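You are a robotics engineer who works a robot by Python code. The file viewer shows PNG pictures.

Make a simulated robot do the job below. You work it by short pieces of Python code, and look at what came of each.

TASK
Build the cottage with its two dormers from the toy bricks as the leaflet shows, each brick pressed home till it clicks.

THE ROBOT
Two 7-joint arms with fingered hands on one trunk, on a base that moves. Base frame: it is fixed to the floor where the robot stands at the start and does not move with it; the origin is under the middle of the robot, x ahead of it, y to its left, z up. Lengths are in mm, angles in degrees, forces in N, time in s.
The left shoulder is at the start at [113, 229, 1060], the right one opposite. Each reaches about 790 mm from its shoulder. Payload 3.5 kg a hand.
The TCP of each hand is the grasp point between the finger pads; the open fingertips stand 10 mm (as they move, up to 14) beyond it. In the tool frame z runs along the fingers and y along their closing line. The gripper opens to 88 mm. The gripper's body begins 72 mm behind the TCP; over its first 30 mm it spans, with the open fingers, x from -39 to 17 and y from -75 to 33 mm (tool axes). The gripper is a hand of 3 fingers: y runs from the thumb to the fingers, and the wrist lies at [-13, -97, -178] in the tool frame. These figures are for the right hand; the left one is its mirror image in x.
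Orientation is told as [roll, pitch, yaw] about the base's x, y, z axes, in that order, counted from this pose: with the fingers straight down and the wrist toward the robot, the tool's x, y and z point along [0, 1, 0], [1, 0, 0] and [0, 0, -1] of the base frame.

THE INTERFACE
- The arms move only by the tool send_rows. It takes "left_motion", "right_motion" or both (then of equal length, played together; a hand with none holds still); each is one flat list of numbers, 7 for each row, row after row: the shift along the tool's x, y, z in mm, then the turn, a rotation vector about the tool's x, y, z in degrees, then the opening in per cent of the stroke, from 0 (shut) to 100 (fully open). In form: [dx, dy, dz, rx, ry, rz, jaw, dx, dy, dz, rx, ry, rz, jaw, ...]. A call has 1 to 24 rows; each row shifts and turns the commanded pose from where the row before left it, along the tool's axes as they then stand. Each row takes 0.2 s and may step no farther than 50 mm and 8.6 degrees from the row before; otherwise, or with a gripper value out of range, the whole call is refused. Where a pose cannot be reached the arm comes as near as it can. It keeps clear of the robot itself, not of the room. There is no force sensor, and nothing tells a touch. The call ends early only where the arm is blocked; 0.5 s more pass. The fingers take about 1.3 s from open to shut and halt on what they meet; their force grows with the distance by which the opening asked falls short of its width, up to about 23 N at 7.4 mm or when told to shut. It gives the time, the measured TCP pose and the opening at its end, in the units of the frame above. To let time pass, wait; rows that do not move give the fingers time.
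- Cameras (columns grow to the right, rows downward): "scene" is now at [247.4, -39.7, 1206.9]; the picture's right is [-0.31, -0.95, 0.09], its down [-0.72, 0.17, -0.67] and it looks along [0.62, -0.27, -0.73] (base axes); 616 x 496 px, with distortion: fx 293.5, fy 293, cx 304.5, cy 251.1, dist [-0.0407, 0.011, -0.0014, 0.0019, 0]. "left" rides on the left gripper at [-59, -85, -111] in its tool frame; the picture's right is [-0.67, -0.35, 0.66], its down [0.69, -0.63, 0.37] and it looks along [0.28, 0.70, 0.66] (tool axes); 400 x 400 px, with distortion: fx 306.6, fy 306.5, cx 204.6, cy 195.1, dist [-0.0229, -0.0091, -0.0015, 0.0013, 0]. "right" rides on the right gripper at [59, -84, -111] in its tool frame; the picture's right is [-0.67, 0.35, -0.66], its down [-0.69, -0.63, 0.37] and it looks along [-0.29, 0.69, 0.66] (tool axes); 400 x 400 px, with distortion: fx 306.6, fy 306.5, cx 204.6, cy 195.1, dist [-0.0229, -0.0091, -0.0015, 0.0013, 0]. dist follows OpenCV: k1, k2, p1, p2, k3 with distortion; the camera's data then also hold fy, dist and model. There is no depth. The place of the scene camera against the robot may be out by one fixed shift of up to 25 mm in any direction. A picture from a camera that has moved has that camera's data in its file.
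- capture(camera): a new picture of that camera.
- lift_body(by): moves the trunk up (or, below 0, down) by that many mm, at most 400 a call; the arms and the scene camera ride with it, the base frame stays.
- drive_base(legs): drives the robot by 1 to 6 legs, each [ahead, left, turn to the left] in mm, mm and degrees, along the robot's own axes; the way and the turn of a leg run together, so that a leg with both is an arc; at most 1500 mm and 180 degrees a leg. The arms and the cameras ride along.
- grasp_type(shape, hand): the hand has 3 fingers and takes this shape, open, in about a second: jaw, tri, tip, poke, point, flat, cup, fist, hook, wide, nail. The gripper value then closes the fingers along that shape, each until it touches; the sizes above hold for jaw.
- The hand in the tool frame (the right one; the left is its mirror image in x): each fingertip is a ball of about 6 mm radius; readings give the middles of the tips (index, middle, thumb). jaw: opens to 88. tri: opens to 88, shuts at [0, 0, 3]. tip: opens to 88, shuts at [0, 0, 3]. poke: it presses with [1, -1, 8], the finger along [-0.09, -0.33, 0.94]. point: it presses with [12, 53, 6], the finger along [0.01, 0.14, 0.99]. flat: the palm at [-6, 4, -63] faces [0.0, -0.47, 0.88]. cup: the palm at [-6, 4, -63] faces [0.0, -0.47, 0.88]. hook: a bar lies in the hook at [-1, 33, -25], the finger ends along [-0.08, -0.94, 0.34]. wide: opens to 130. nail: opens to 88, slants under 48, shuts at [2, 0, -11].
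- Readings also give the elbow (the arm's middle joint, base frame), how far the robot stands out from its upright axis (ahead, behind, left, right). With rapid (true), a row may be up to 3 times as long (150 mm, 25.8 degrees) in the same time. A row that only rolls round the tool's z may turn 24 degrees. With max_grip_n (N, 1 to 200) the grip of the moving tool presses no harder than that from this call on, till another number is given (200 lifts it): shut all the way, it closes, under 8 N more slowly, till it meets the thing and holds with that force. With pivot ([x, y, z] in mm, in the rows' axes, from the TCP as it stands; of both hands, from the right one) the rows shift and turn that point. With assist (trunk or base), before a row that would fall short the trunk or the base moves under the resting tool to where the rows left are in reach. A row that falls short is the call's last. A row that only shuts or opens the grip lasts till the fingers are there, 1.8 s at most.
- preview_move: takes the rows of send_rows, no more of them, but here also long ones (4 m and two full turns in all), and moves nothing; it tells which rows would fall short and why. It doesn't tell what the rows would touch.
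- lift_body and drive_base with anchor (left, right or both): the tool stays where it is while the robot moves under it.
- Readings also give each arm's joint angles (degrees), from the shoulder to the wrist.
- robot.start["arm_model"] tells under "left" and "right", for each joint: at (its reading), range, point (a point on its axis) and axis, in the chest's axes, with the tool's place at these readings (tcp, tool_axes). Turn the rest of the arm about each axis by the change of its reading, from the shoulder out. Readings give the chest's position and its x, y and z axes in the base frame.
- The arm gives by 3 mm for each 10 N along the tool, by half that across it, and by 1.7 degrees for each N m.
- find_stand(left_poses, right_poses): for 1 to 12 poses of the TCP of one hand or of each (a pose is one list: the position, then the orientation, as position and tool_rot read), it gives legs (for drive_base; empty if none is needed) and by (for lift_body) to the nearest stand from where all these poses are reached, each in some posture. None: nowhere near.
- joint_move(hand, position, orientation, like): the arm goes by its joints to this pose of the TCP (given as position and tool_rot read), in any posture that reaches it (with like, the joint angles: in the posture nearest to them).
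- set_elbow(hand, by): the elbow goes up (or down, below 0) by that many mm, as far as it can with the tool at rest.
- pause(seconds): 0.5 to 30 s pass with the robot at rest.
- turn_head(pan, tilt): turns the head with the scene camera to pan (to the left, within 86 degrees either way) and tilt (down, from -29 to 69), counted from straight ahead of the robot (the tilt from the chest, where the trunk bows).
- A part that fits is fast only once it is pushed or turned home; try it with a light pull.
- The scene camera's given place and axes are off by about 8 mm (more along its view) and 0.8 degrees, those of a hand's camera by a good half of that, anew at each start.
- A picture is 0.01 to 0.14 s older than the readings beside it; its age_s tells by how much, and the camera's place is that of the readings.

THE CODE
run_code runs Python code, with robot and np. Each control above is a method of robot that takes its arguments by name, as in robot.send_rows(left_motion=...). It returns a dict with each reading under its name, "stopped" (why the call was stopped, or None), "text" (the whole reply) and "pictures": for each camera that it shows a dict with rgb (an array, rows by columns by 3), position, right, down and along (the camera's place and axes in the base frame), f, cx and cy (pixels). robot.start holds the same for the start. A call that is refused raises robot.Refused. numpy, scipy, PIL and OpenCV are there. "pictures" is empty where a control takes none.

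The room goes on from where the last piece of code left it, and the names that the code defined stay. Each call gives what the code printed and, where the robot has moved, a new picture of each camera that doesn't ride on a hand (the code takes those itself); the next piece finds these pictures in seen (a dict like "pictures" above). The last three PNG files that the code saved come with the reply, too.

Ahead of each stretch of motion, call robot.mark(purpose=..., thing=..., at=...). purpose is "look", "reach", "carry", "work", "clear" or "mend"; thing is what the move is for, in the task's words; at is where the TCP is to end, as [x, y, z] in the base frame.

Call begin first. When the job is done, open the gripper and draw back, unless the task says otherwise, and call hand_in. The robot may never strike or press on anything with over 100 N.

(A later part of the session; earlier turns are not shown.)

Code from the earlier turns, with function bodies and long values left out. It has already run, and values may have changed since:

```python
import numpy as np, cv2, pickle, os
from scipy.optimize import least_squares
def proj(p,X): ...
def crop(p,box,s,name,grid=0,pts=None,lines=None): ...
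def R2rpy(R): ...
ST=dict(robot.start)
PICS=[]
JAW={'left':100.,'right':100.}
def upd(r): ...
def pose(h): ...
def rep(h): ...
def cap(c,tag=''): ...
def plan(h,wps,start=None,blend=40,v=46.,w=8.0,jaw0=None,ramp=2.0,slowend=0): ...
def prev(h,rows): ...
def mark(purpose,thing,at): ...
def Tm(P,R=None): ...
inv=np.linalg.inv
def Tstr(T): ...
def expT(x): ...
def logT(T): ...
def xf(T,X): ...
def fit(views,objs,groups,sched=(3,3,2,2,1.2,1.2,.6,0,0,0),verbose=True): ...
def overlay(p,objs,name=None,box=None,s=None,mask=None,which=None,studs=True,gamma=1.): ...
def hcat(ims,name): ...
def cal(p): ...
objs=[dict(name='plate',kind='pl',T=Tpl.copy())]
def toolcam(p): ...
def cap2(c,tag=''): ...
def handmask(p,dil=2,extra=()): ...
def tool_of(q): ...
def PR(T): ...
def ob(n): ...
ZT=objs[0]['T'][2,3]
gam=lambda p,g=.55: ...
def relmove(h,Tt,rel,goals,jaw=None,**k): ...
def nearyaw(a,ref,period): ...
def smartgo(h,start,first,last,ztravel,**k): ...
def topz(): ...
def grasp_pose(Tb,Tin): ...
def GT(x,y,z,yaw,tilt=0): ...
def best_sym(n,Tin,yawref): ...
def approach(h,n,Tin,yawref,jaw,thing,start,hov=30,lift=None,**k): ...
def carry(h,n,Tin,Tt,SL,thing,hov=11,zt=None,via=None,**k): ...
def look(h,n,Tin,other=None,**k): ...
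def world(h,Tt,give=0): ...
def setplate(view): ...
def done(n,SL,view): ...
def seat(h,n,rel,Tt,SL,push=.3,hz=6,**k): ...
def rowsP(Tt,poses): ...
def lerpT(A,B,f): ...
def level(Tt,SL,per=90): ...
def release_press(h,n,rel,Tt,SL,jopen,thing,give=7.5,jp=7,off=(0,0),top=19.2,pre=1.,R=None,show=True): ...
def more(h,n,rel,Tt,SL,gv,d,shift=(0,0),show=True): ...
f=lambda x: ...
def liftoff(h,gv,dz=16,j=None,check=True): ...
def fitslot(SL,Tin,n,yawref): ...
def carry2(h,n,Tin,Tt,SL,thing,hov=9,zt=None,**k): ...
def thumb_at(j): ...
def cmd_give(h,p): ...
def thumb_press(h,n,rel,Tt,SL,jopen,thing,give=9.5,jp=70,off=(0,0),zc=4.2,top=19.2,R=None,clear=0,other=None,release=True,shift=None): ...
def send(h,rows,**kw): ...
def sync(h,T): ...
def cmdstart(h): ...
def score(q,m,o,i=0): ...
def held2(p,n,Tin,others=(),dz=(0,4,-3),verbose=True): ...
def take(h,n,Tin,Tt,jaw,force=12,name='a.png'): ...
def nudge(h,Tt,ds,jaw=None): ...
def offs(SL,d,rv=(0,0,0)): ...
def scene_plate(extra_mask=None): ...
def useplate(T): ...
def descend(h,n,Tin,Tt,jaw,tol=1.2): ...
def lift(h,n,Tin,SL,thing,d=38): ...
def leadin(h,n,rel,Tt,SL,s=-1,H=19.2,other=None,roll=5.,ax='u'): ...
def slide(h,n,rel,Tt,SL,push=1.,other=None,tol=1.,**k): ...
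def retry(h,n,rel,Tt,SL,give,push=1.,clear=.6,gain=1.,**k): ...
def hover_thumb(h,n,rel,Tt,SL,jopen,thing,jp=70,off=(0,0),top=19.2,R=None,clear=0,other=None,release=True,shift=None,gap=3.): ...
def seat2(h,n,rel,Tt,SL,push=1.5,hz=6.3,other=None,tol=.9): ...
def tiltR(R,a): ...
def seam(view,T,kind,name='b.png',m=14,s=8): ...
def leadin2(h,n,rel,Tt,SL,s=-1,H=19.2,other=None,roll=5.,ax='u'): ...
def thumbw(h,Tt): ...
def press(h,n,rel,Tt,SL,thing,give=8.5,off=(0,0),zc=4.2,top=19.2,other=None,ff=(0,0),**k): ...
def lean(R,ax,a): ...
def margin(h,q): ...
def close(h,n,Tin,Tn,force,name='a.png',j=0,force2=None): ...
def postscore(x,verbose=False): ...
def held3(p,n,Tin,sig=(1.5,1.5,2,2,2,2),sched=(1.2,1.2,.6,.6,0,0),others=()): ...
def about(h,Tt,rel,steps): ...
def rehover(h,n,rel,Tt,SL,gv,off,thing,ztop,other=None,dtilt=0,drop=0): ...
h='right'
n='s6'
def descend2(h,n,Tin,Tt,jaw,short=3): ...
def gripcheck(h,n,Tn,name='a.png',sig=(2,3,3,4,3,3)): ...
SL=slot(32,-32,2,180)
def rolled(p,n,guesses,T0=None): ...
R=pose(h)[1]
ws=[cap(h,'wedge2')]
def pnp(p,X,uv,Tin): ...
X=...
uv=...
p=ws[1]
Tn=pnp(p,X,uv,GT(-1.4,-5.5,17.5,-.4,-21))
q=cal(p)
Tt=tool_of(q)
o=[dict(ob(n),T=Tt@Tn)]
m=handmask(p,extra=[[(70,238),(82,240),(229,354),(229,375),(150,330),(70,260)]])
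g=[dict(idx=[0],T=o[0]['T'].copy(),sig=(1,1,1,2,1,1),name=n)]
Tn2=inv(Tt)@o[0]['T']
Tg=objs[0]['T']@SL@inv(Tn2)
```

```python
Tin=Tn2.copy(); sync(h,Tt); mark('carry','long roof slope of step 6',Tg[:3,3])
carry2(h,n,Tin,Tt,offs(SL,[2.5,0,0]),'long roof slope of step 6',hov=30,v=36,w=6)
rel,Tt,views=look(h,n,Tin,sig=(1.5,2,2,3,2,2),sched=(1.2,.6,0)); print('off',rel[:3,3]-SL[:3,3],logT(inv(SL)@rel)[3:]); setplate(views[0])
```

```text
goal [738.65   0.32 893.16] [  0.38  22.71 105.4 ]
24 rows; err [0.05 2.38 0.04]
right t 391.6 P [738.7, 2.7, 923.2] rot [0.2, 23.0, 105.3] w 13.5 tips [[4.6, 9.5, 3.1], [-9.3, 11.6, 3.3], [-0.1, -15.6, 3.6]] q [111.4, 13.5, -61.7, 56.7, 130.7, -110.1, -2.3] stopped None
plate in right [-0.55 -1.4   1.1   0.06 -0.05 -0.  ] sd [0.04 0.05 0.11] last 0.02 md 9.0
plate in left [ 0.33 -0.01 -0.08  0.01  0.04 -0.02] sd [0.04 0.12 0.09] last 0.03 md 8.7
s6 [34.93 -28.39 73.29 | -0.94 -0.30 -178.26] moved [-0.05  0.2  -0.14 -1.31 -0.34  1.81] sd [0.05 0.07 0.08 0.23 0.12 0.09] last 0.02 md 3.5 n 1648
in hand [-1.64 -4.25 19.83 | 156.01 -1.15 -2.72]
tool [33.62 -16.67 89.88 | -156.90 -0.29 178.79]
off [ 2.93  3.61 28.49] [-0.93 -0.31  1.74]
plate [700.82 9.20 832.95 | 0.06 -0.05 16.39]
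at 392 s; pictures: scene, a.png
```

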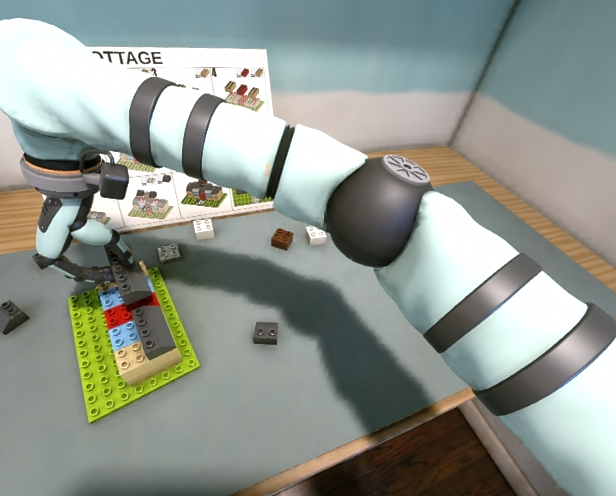

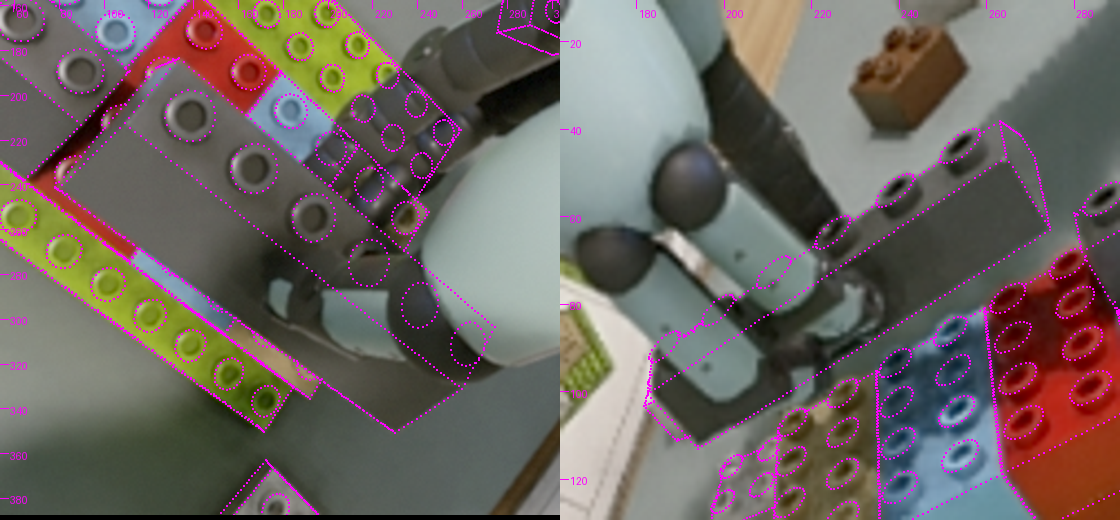

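```python
def lk(h,n,rel,Tt,SL,rel0=None,sig=(1.5,1.5,2,3,2,2),show=True,**k):
    rel,Tt,views=look(h,n,inv(Tt)@rel,rel0=rel0,sig=sig,sched=(1.2,.6,0),show=show,**k); print('off',rel[:3,3]-SL[:3,3],logT(inv(SL)@rel)[3:]); setplate(views[0]); return rel,Tt,views
relmove(h,Tt,rel,[offs(SL,[2.4,0,23.5]),offs(SL,[2.,0,9])],v=5,w=1.5,blend=2,ramp=1)
rel,Tt,views=lk(h,n,rel,Tt,SL)
```

```text
right t 396.5 P [740.4, -3.2, 903.3] rot [-0.3, 23.5, 103.1] w 13.5 tips [[4.6, 9.5, 3.1], [-9.3, 11.6, 3.3], [-0.1, -15.6, 3.6]] q [109.0, 14.3, -62.6, 59.1, 127.3, -107.5, -1.4] stopped None
plate in right [-0.58  0.73  2.05  0.02 -0.09  0.06] sd [0.03 0.04 0.08] last 0.01 md 8.5
plate in left [ 0.87  1.36 -0.07 -0.02  0.04 -0.01] sd [0.04 0.12 0.09] last 0.02 md 9.6
s6 [35.41 -35.00 52.77 | 0.23 -0.46 179.94] moved [ 0.22  0.17 -0.04  0.6  -0.59  0.08] sd [0.07 0.07 0.12 0.26 0.16 0.1 ] last 0.02 md 6.0 n 1358
in hand [-1.43 -4.40 19.95 | 156.61 -0.63 -3.03]
tool [34.58 -22.90 69.27 | -156.36 0.18 176.92]
off [ 3.41 -3.    7.97] [ 0.23 -0.46 -0.05]
plate [700.06 9.73 833.90 | 0.02 -0.09 16.45]
at 397 s; pictures: scene, a.png
```

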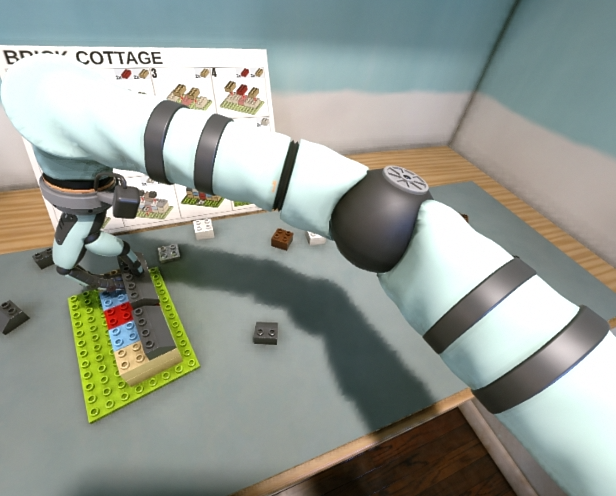

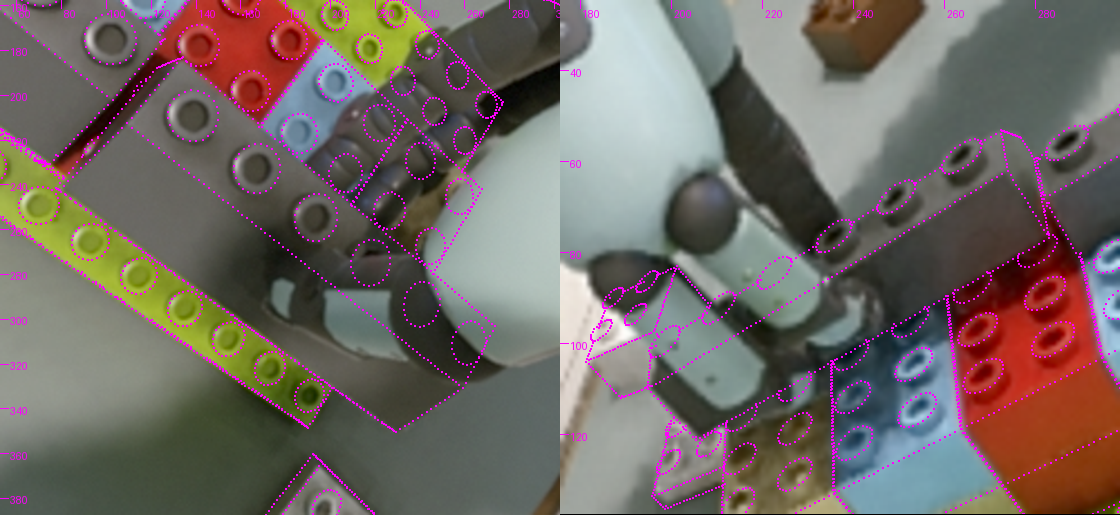

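```python
about(h,Tt,rel,[(-1.3,1.3,0,0),(-1.3,1.2,-.5,0)])
rel,Tt,views=lk(h,n,rel,Tt,SL)
```

```text
right t 399.9 P [737.5, -1.3, 904.1] rot [-0.3, 23.5, 103.1] w 11.7 tips [[4.6, 9.5, 3.1], [-9.6, 11.3, 3.3], [-1.5, -16.4, 3.0]] q [109.0, 14.5, -62.7, 60.1, 127.3, -107.4, -0.6] stopped None
plate in right [ 3.18  1.17  1.72 -0.01 -0.17 -0.13] sd [0.03 0.04 0.08] last 0.01 md 8.8
plate in left [ 1.45  0.64 -0.06  0.01  0.04 -0.06] sd [0.04 0.12 0.09] last 0.01 md 9.2
s6 [31.93 -32.65 52.93 | 0.02 -2.06 179.11] moved [ 0.39 -0.11 -0.5  -0.22 -1.61 -0.85] sd [0.07 0.07 0.11 0.25 0.16 0.09] last 0.03 md 5.8 n 1407
in hand [-1.03 -4.13 20.37 | 156.40 1.18 -2.88]
tool [31.48 -20.66 69.93 | -156.37 0.18 176.94]
off [-0.07 -0.65  8.13] [ 0.01 -2.06 -0.89]
plate [702.77 11.74 833.57 | -0.01 -0.17 16.32]
at 401 s; pictures: scene, a.png
```

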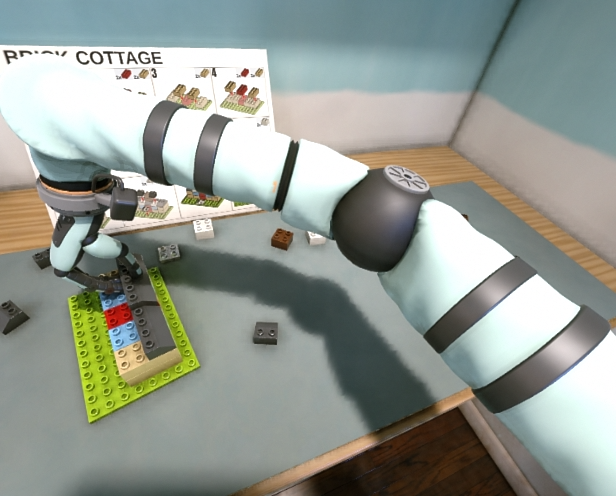

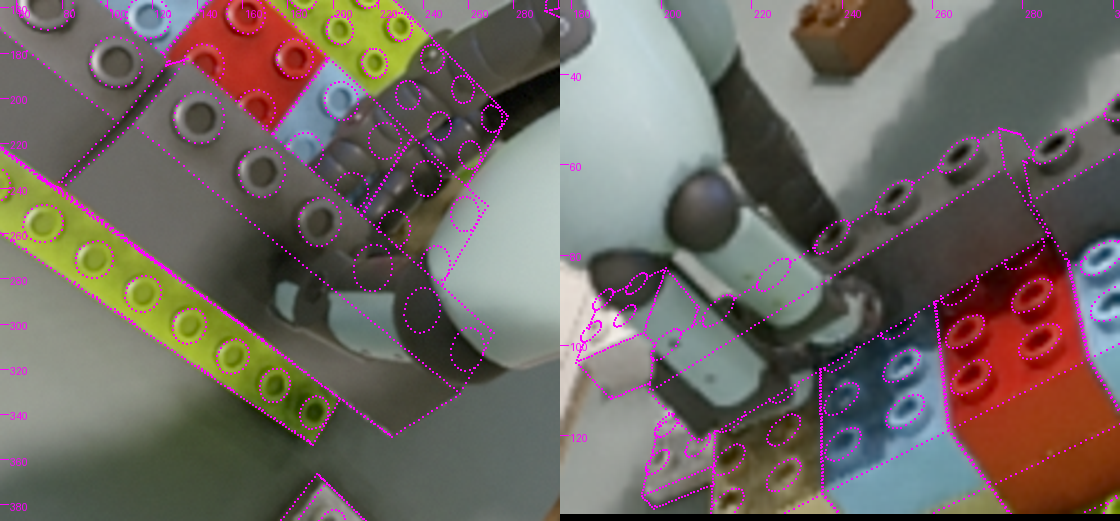

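```python
about(h,Tt,rel,[(.3,.5,-1,0,-.8,.7),(0,0,-2,0),(0,0,-1.8,0)])
rel,Tt,views=lk(h,n,rel,Tt,SL)
hcat([seam(v,SL,'s6',None) for v in views],'b.png')
```

```text
right t 403.5 P [738.1, -0.3, 898.5] rot [-1.3, 23.6, 103.5] w 13.9 tips [[4.6, 9.5, 3.1], [-8.6, 9.9, 3.1], [-1.3, -16.5, 1.4]] q [108.4, 14.5, -62.7, 61.0, 125.8, -106.5, -1.4] stopped None
plate in right [-2.86 -1.79  2.15  0.13 -0.09  0.05] sd [0.03 0.04 0.07] last 0.01 md 8.7
plate in left [-1.74 -0.43  0.04 -0.01  0.01  0.09] sd [0.04 0.12 0.09] last 0.02 md 8.7
s6 [32.98 -32.26 49.36 | 0.26 0.26 178.79] moved [-0.27  0.52  1.11  0.11  1.47 -1.17] sd [0.06 0.06 0.11 0.24 0.15 0.09] last 0.04 md 4.9 n 1341
in hand [-1.36 -5.03 19.57 | 156.53 0.30 -1.22]
tool [31.82 -19.73 65.23 | -156.29 1.03 177.79]
off [ 0.98 -0.26  4.56] [ 0.26  0.26 -1.21]
plate [700.54 9.21 834.01 | 0.13 -0.09 16.37]
at 404 s; pictures: scene, a.png, b.png
```

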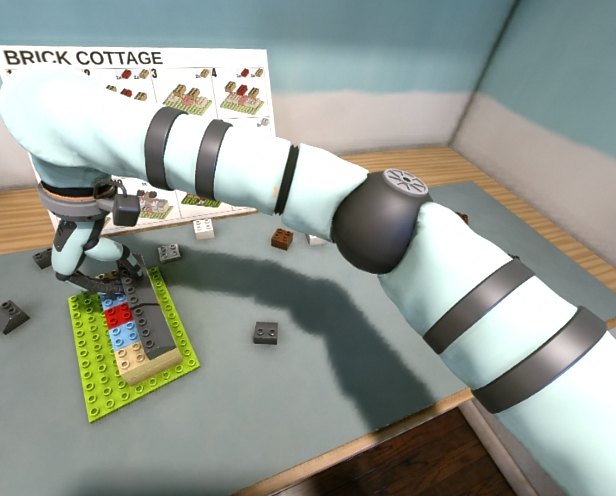

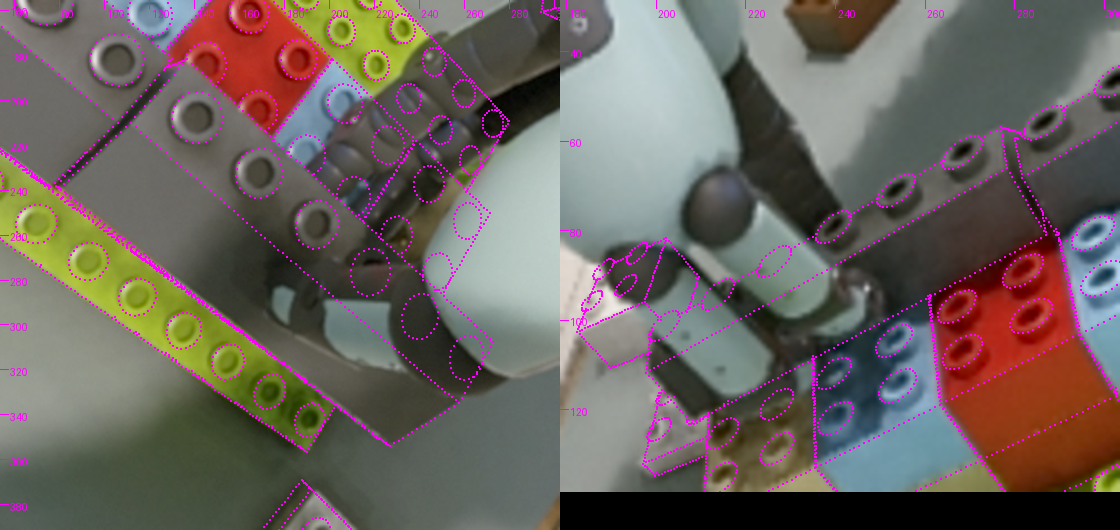

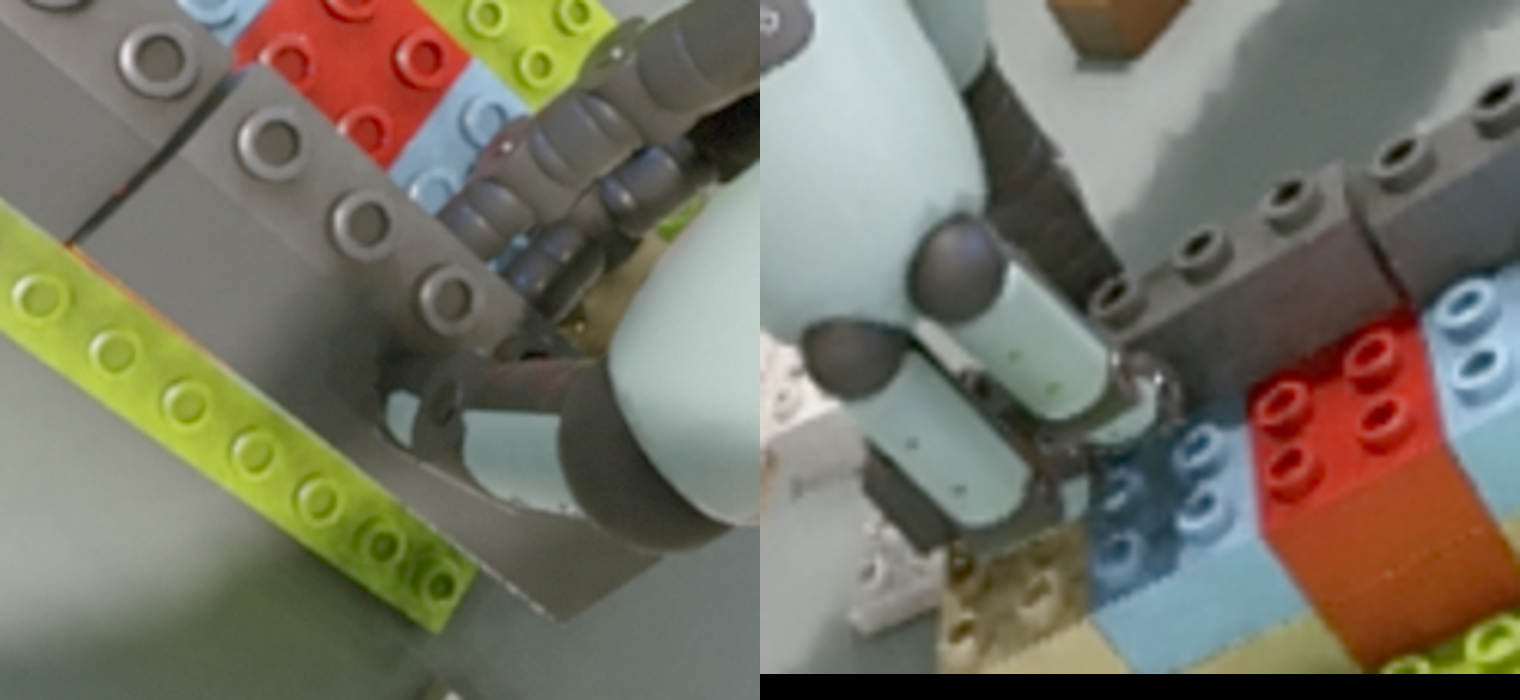

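```python
about(h,Tt,rel,[(-.5,.1,.8,.7),(-.7,.1,0,.6),(0,0,-1.4,0)])
rel,Tt,views=lk(h,n,rel,Tt,SL)
hcat([seam(v,SL,'s6',None) for v in views],'b.png')
```

```text
right t 407.0 P [734.8, -1.5, 899.6] rot [-1.1, 23.6, 104.7] w 14.0 tips [[4.6, 9.5, 3.1], [-8.6, 9.9, 3.1], [-0.6, -15.5, 1.9]] q [108.2, 14.6, -62.7, 61.5, 126.1, -106.9, -1.9] stopped None
plate in right [ 0.33 -1.94  0.88 -0.02  0.   -0.1 ] sd [0.03 0.04 0.07] last 0.01 md 8.7
plate in left [ 1.05  0.87  0.1  -0.03  0.   -0.1 ] sd [0.04 0.12 0.09] last 0.03 md 8.6
s6 [31.71 -32.16 48.67 | 0.08 -0.20 -179.97] moved [-0.02  0.25 -0.73 -0.24 -0.44  0.11] sd [0.07 0.06 0.11 0.25 0.16 0.08] last 0.03 md 4.3 n 1344
in hand [-1.37 -4.97 20.34 | 156.29 0.66 -1.50]
tool [30.29 -19.39 65.26 | -156.23 1.00 178.93]
off [-0.29 -0.16  3.87] [ 0.08 -0.2   0.03]
plate [701.40 7.46 832.74 | -0.02 -0.00 16.27]
at 408 s; pictures: scene, a.png, b.png
```

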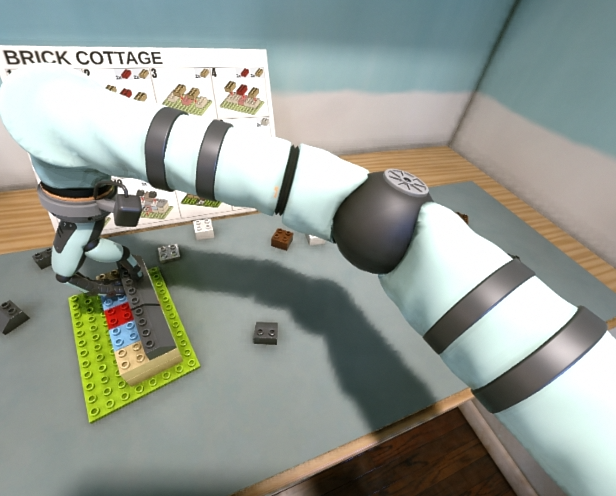

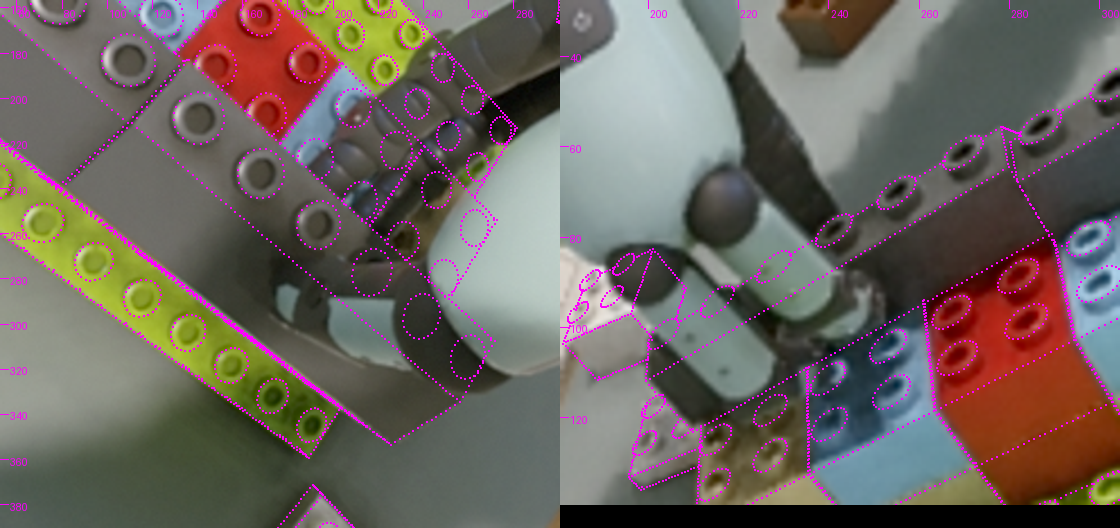

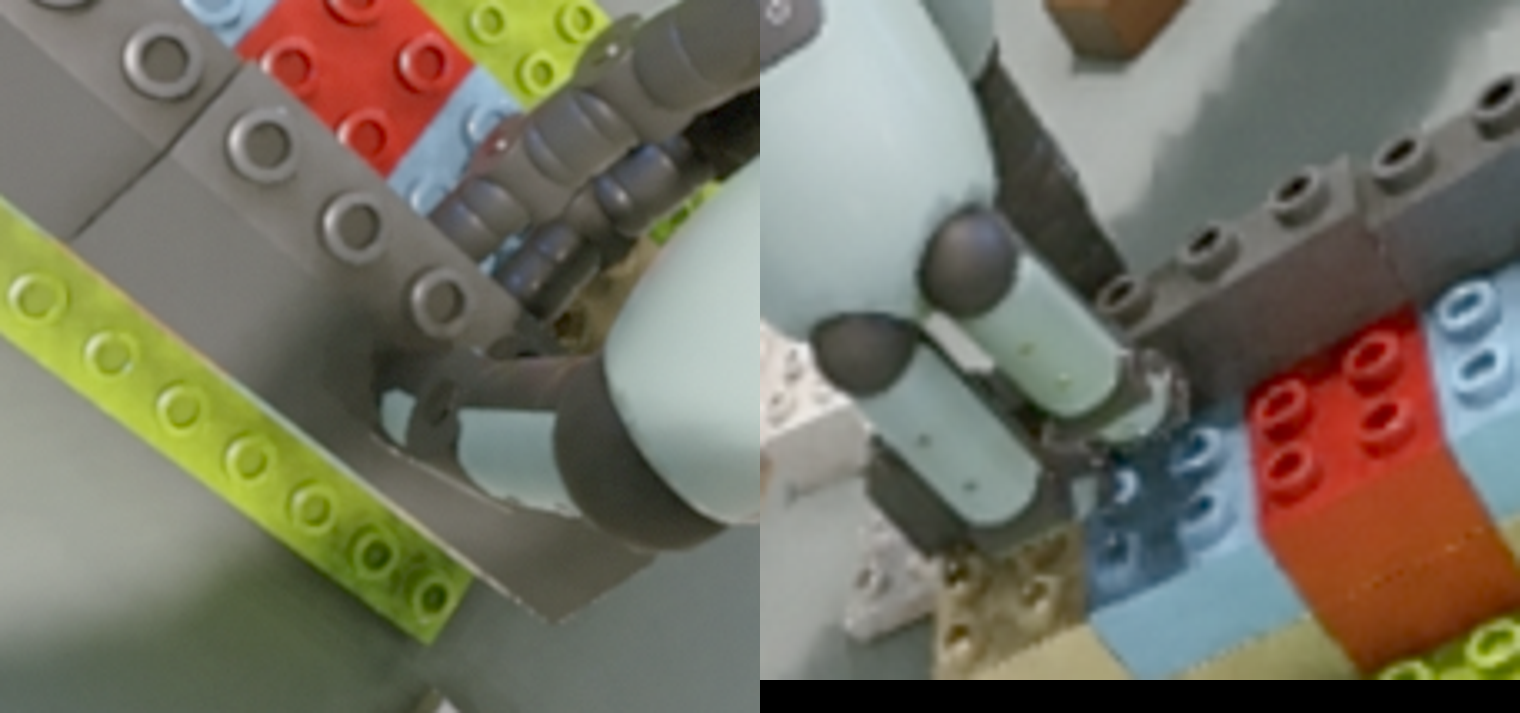

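```python
sync(h,objs[0]['T']@Tt); mark('work','long roof slope of step 6',xf(objs[0]['T'],[64,6,75]))
send(h,[[0,0,0,0,0,0,21]]); rep(h)
Rp=tiltR(level(Tt,SL),6); C=np.array([64,-31,44.8+3.6+23.2+9.5])-Rp@thumb_at(70)
A=Tm(Tt[:3,3]+Tt[:3,:3]@[0,-2.5,0]+[0,0,2],Tt[:3,:3]); B=Tm(A[:3,3]+[0,-1,20],tiltR(Tt[:3,:3],6))
s,seq=plan(h,[PR(B)+(40,),(C+[0,0,4],Rp,70),(C,Rp,70)],start=PR(A),v=18,w=7,blend=8,ramp=1.2,jaw0=32)
rows=rowsP(Tt,[(A,32)]+[(Tm(P,Rr),j) for P,Rr,j in seq]); t=prev(h,rows); assert t.startswith('every'),t
send(h,rows,max_grip_n=200); rep(h)
rel,Tt,views=lk(h,n,rel,Tt,SL,rel0=rel); print(thumbw(h,Tt)-SL[:3,3]); hcat([seam(v,SL,'s6',None) for v in views],'b.png')
```

```text
right t 408.8 P [736.7, -0.6, 897.5] rot [-1.1, 23.6, 104.7] w 16.5 tips [[5.3, 11.6, 3.7], [-9.2, 10.9, 2.7], [-1.0, -19.2, 3.6]] q [108.2, 14.4, -62.7, 61.1, 126.0, -106.9, -2.2] stopped None
right t 410.9 P [760.5, 33.3, 920.9] rot [0.0, -6.1, 106.3] w 61.9 tips [[4.4, 36.9, 3.2], [-10.1, 36.3, 3.2], [0.6, -37.4, 2.8]] q [99.5, 14.4, -46.3, 54.6, 128.2, -94.3, -21.7] stopped None
plate in right [-0.61  1.48  1.57  0.04 -0.12  0.02] sd [0.05 0.08 0.1 ] last 0.00 md 9.7
plate in left [ 0.78  2.56 -0.04 -0.09 -0.07 -0.02] sd [0.04 0.11 0.08] last 0.04 md 7.9
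s6 [31.96 -32.40 48.62 | 0.46 -0.11 -179.96] moved [-0.25  0.25 -0.05  0.38  0.09  0.01] sd [0.04 0.05 0.05 0.18 0.09 0.06] last 0.02 md 4.3 n 2643
in hand [31.08 -43.04 34.45 | -173.52 -0.03 0.11]
tool [63.03 6.87 87.33 | 173.98 -0.13 -179.85]
off [-0.04 -0.4   3.82] [ 0.46 -0.11  0.04]
plate [700.40 8.69 833.42 | 0.04 -0.12 16.29]
[30.51  1.97 35.82]
at 412 s; pictures: scene, a.png, b.png
```

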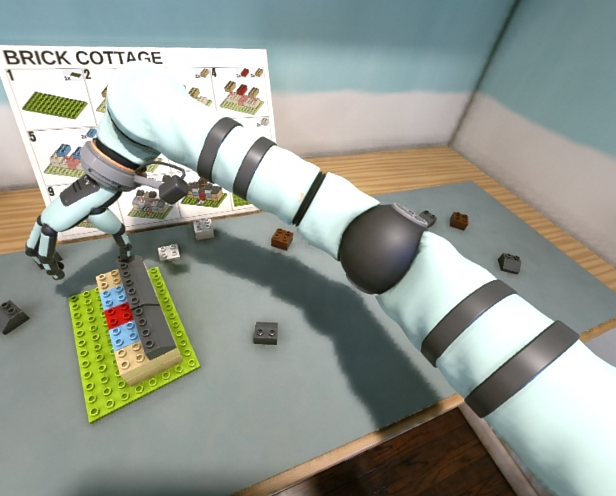

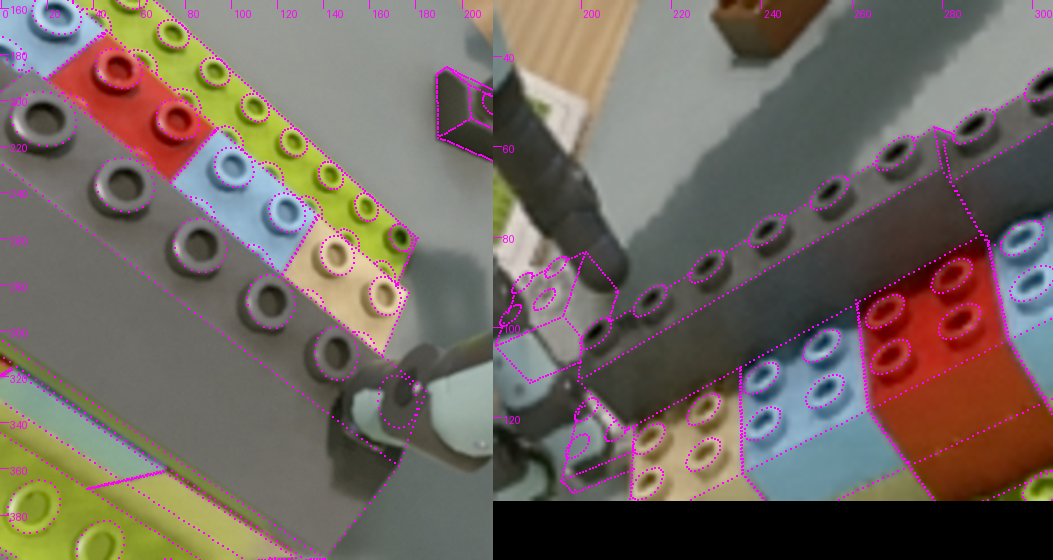

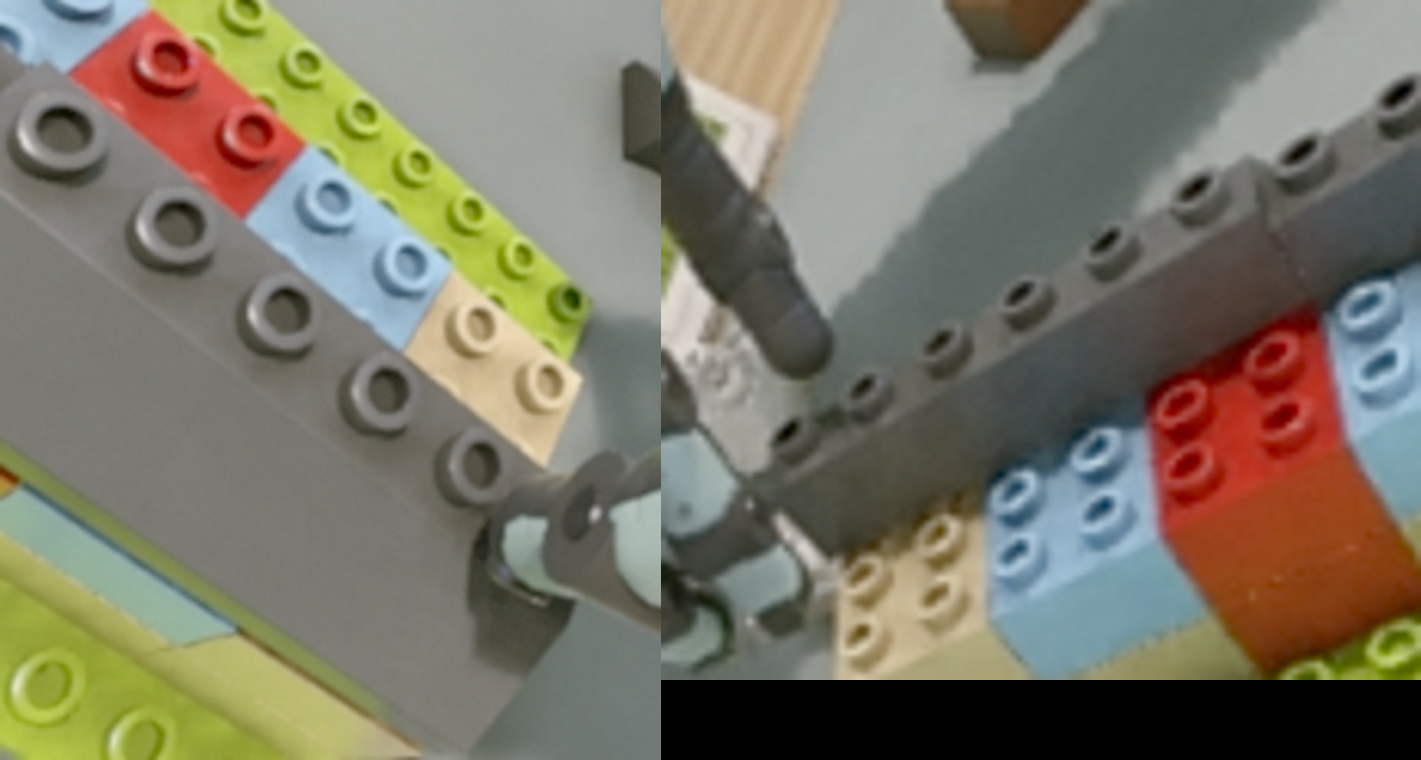

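```python
rel,Tt,views,gv=press(h,n,rel,Tt,SL,'long roof slope of step 6',off=(32,1.8),give=11,zc=5.2,ff=(0,.5),sched=(1.5,.6,0))
print('corner heights',xf(rel,[(47,15.85,0),(-47,15.85,0),(47,-15.85,0),(-47,-15.85,0)])[:,2]-SL[2,3])
```

```text
right t 413.5 P [759.6, 33.9, 906.0] rot [-0.3, -4.9, 106.6] w 62.6 tips [[4.4, 36.9, 3.2], [-10.1, 36.3, 3.2], [-2.8, -38.8, 1.9]] q [98.7, 13.3, -46.9, 53.1, 126.6, -94.0, -23.2] stopped None
plate in right [ 0.45 -1.88 -0.04 -0.16 -0.11 -0.06] sd [0.04 0.06 0.07] last 0.02 md 8.7
plate in left [ 1.01  2.08  0.78 -0.12 -0.05 -0.09] sd [0.04 0.11 0.08] last 0.03 md 9.0
s6 [32.03 -31.96 47.86 | -0.33 -3.85 179.90] moved [ 0.04 -0.01  2.25 -0.33 -3.86 -0.07] sd [0.03 0.05 0.05 0.16 0.1  0.06] last 0.03 md 4.4 n 2380
in hand [32.18 -40.54 21.75 | -175.57 4.06 0.73]
tool [63.91 6.80 73.04 | 175.25 0.25 -179.71]
off [-0.03 -0.04  3.06 -0.34 -3.85 -0.11] give 8.1 thumb [34.93  0.3  23.14]
plate [701.36 7.02 831.82 | -0.16 -0.11 16.23]
corner heights [ 6.13 -0.19  6.31 -0.01]
at 414 s; pictures: scene, a.png, b.png
```

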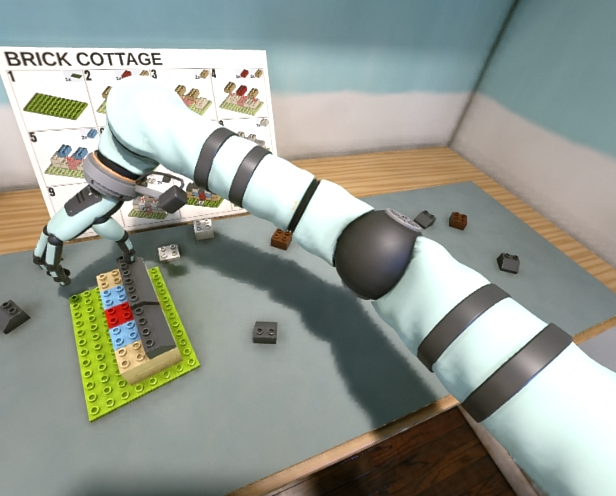

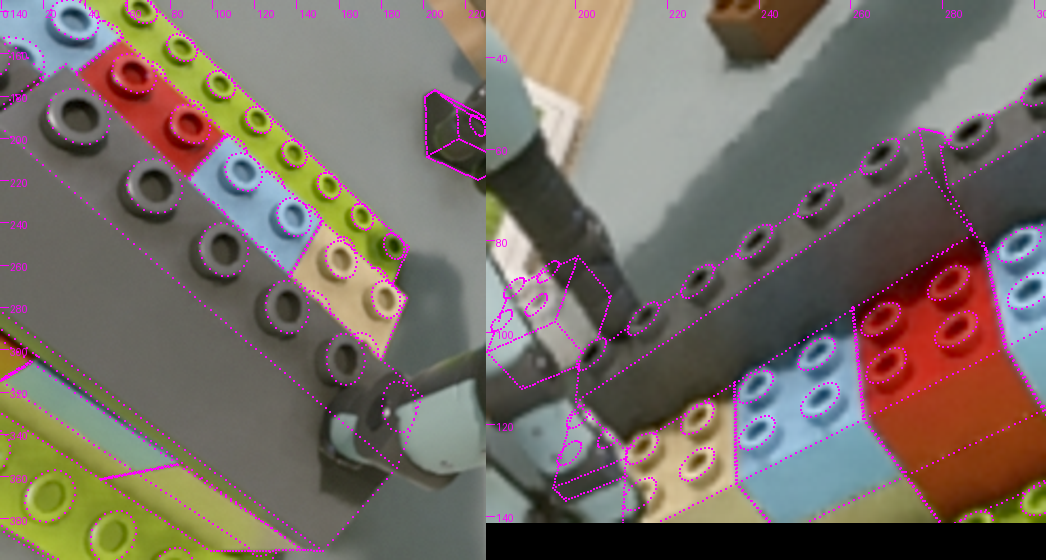

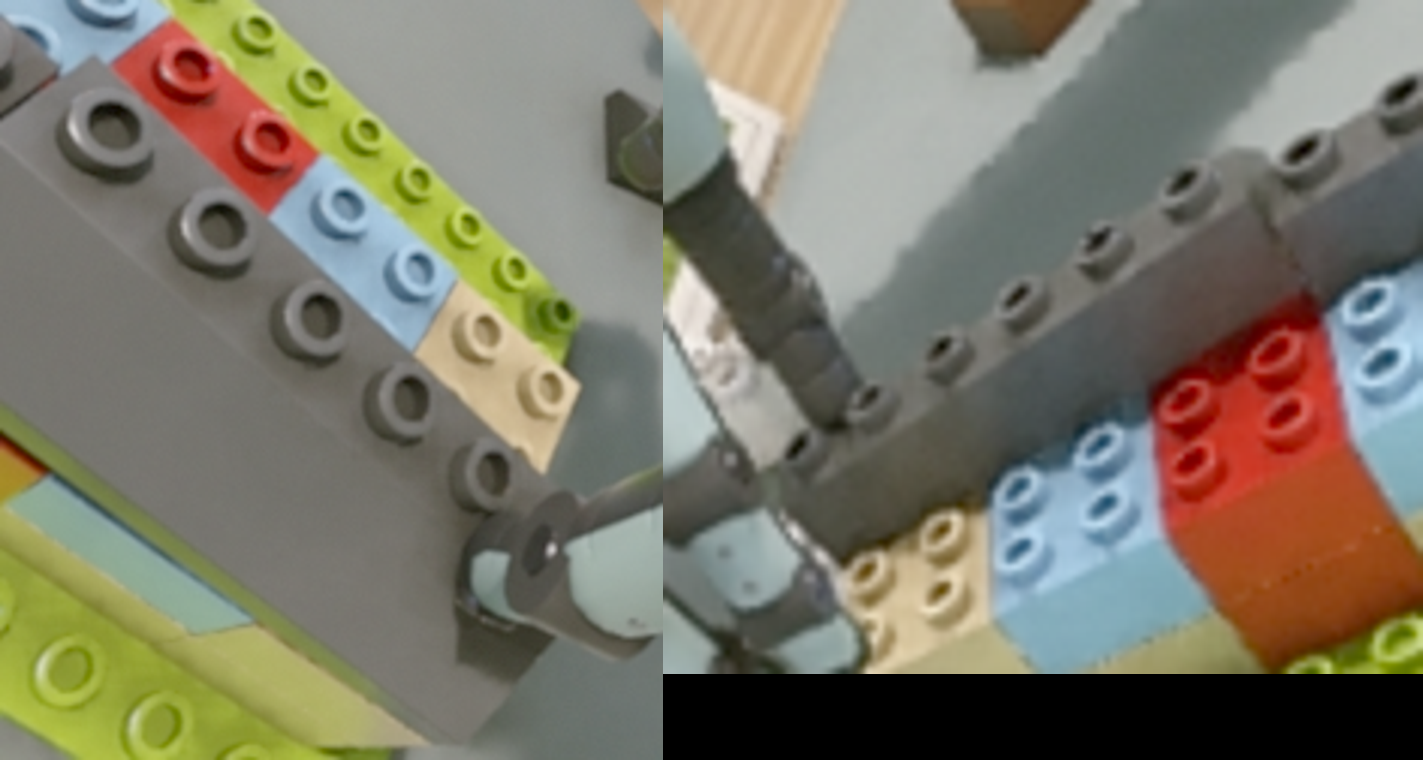

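```python
def rehover(h,n,rel,Tt,SL,gv,off,thing,ztop,other=None,dtilt=0,drop=0):
    """thumb presses: rise, go over another spot; ztop = highest stud top above slot"""
    tn=thumb_at(JAW[h]); th=xf(Tt,tn)-SL[:3,3]; rise=gv+max(ztop+10.5-th[2],3); dx,dy=off[0]-th[0],off[1]-th[1]; mark('work',thing,xf(objs[0]['T'],Tt[:3,3]+[dx,dy,0]))
    ps=[]; far=np.hypot(dx,dy)>30
    for fx,fz,fr,ez in [(0,.3,0,0),(0,.65,0,0),(0,1,0,0)]+([(.15,1,.15,2),(.5,1,.5,3),(.85,1,.85,2)] if far else [(.5,1,.5,.8)])+[(1,1,1,0)]+([(1,1,1,-drop)] if drop else []):
        R=tiltR(Tt[:3,:3],dtilt*fr); ps.append((Tm(th+SL[:3,3]+[dx*fx,dy*fx,rise*fz+ez]-R@tn,R),JAW[h]))
    send(h,rowsP(Tt,ps)); rep(h)
    rel,Tt,views=look(h,n,inv(Tt)@rel,other=other,rel0=rel,sig=(1,1,2,3,2,1),sched=(1.5,.6,0)); print('off',rel[:3,3]-SL[:3,3],logT(inv(SL)@rel)[3:],'thumb',thumbw(h,Tt)-SL[:3,3]); setplate(views[0]); return rel,Tt,views
sync(h,objs[0]['T']@Tt); r0=rel.copy()
rel,Tt,views=rehover(h,n,rel,Tt,SL,gv,(-31,1.8),'long roof slope of step 6',29)
print('corner heights',xf(rel,[(47,15.85,0),(-47,15.85,0),(47,-15.85,0),(-47,-15.85,0)])-SL[:3,3]); hcat([seam(v,SL,'s6',None) for v in views],'b.png')
```

```text
right t 416.3 P [702.2, 15.2, 922.8] rot [-0.1, -6.1, 106.3] w 60.6 tips [[4.4, 36.9, 3.2], [-10.1, 36.3, 3.2], [1.0, -37.2, 2.0]] q [94.1, 23.2, -48.6, 79.1, 125.4, -89.2, -9.3] stopped None
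plate in right [-7.24  5.27  0.79  0.05 -0.07  0.3 ] sd [0.04 0.05 0.08] last 0.01 md 6.7
plate in left [-5.48  7.07  1.08 -0.07 -0.02  0.38] sd [0.04 0.12 0.09] last 0.02 md 9.0
s6 [31.77 -32.03 47.87 | -0.42 -3.76 179.65] moved [ 0.26  0.07 -0.01 -0.1   0.09 -0.25] sd [0.06 0.1  0.09 0.33 0.1  0.09] last 0.03 md 4.8 n 1468
in hand [-22.90 -38.91 37.84 | -174.48 3.74 0.56]
tool [8.97 2.83 89.52 | 174.07 0.02 179.82]
off [-0.23 -0.03  3.07] [-0.43 -3.76 -0.37] thumb [-24.15  -1.96  38.88]
plate [692.91 9.93 832.61 | 0.04 -0.08 16.54]
corner heights [[-47.23 -15.59   6.04]
 [ 46.56 -16.17  -0.13]
 [-47.02  16.1    6.27]
 [ 46.77  15.53   0.1 ]]
at 417 s; pictures: scene, a.png, b.png
```

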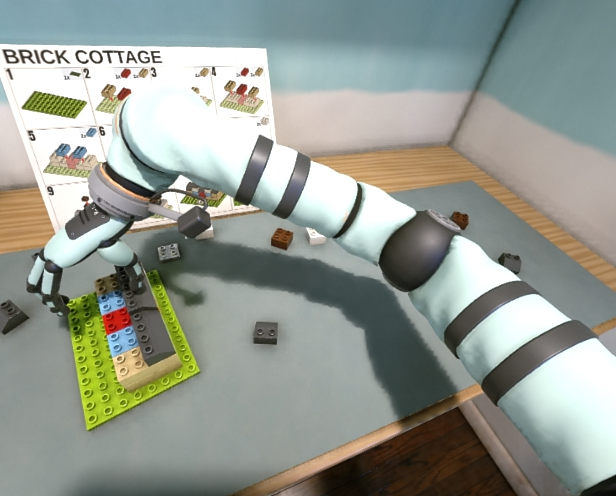

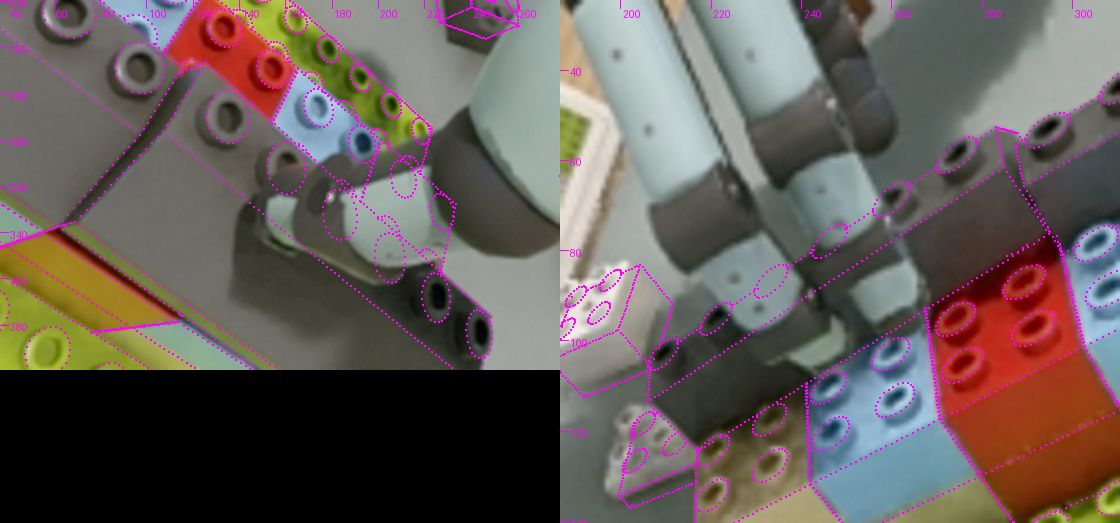

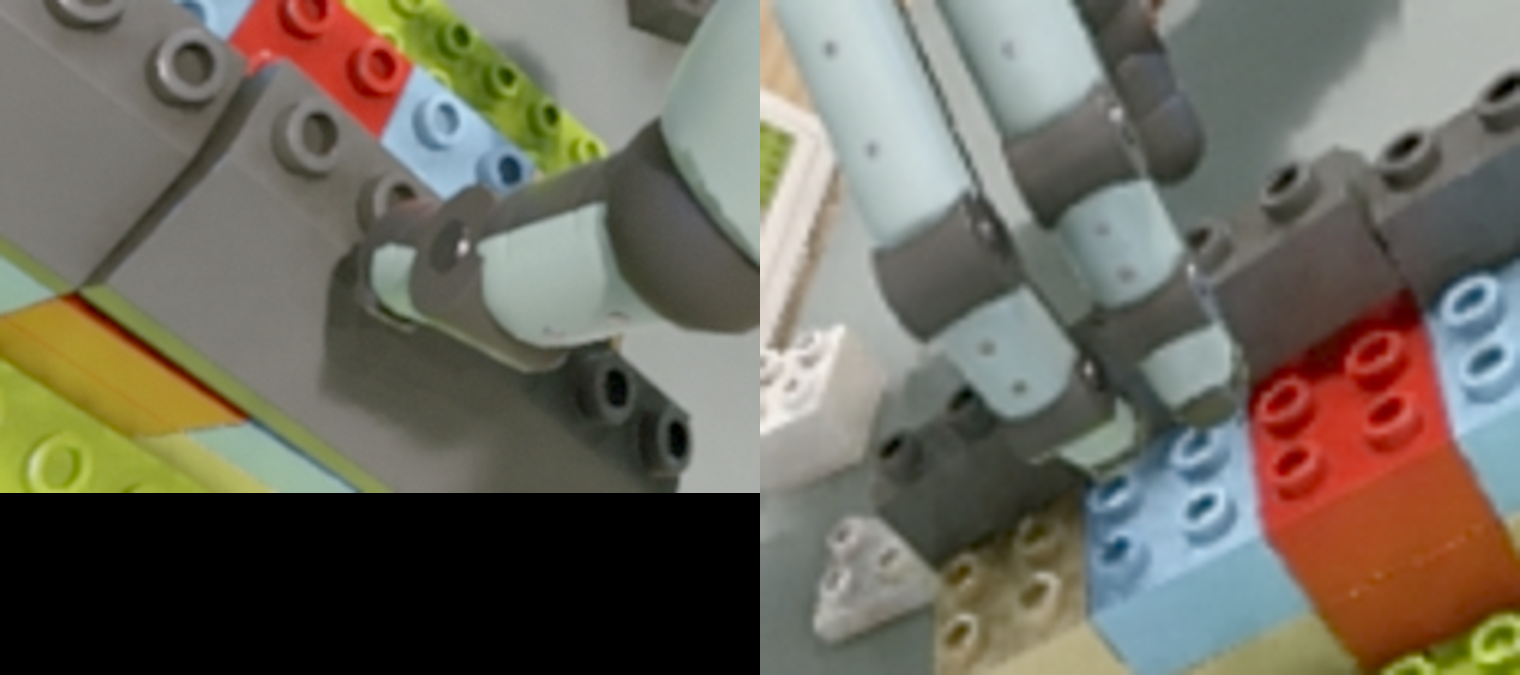

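```python
rel,Tt,views,gv=press(h,n,rel,Tt,SL,'long roof slope of step 6',off=(-31.2,1.8),give=12,zc=5.0,ff=(-.5,.5),sched=(1.5,.6,0))
print('corner heights',xf(rel,[(47,15.85,0),(-47,15.85,0),(47,-15.85,0),(-47,-15.85,0)])[:,2]-SL[2,3])
```

```text
right t 419.3 P [690.0, 17.9, 905.9] rot [-0.5, -4.5, 106.2] w 62.5 tips [[4.4, 36.9, 3.2], [-10.1, 36.3, 3.2], [-0.2, -39.1, 2.2]] q [92.7, 22.6, -50.2, 81.1, 122.5, -87.8, -8.4] stopped None
plate in right [ 0.35  0.13 -0.2   0.01  0.05  0.06] sd [0.03 0.04 0.06] last 0.01 md 4.7
plate in left [ 1.5   1.3  -0.64  0.   -0.06 -0.13] sd [0.04 0.12 0.09] last 0.02 md 8.3
s6 [31.86 -31.95 45.67 | -0.71 1.04 179.68] moved [ 0.14 -0.05  0.07 -0.71  1.04 -0.31] sd [0.1  0.11 0.1  0.38 0.13 0.09] last 0.02 md 5.0 n 1079
in hand [-32.62 -42.19 23.77 | -176.27 -0.68 -0.05]
tool [-0.70 8.45 72.43 | 175.56 0.36 179.68]
off [ 0.14 -0.05  0.87 -0.71  1.04 -0.31] give 9.6 thumb [-32.68   1.64  22.41]
plate [693.21 10.15 831.65 | 0.01 0.05 16.59]
corner heights [-0.19  1.52  0.21  1.92]
at 420 s; pictures: scene, a.png, b.png
```

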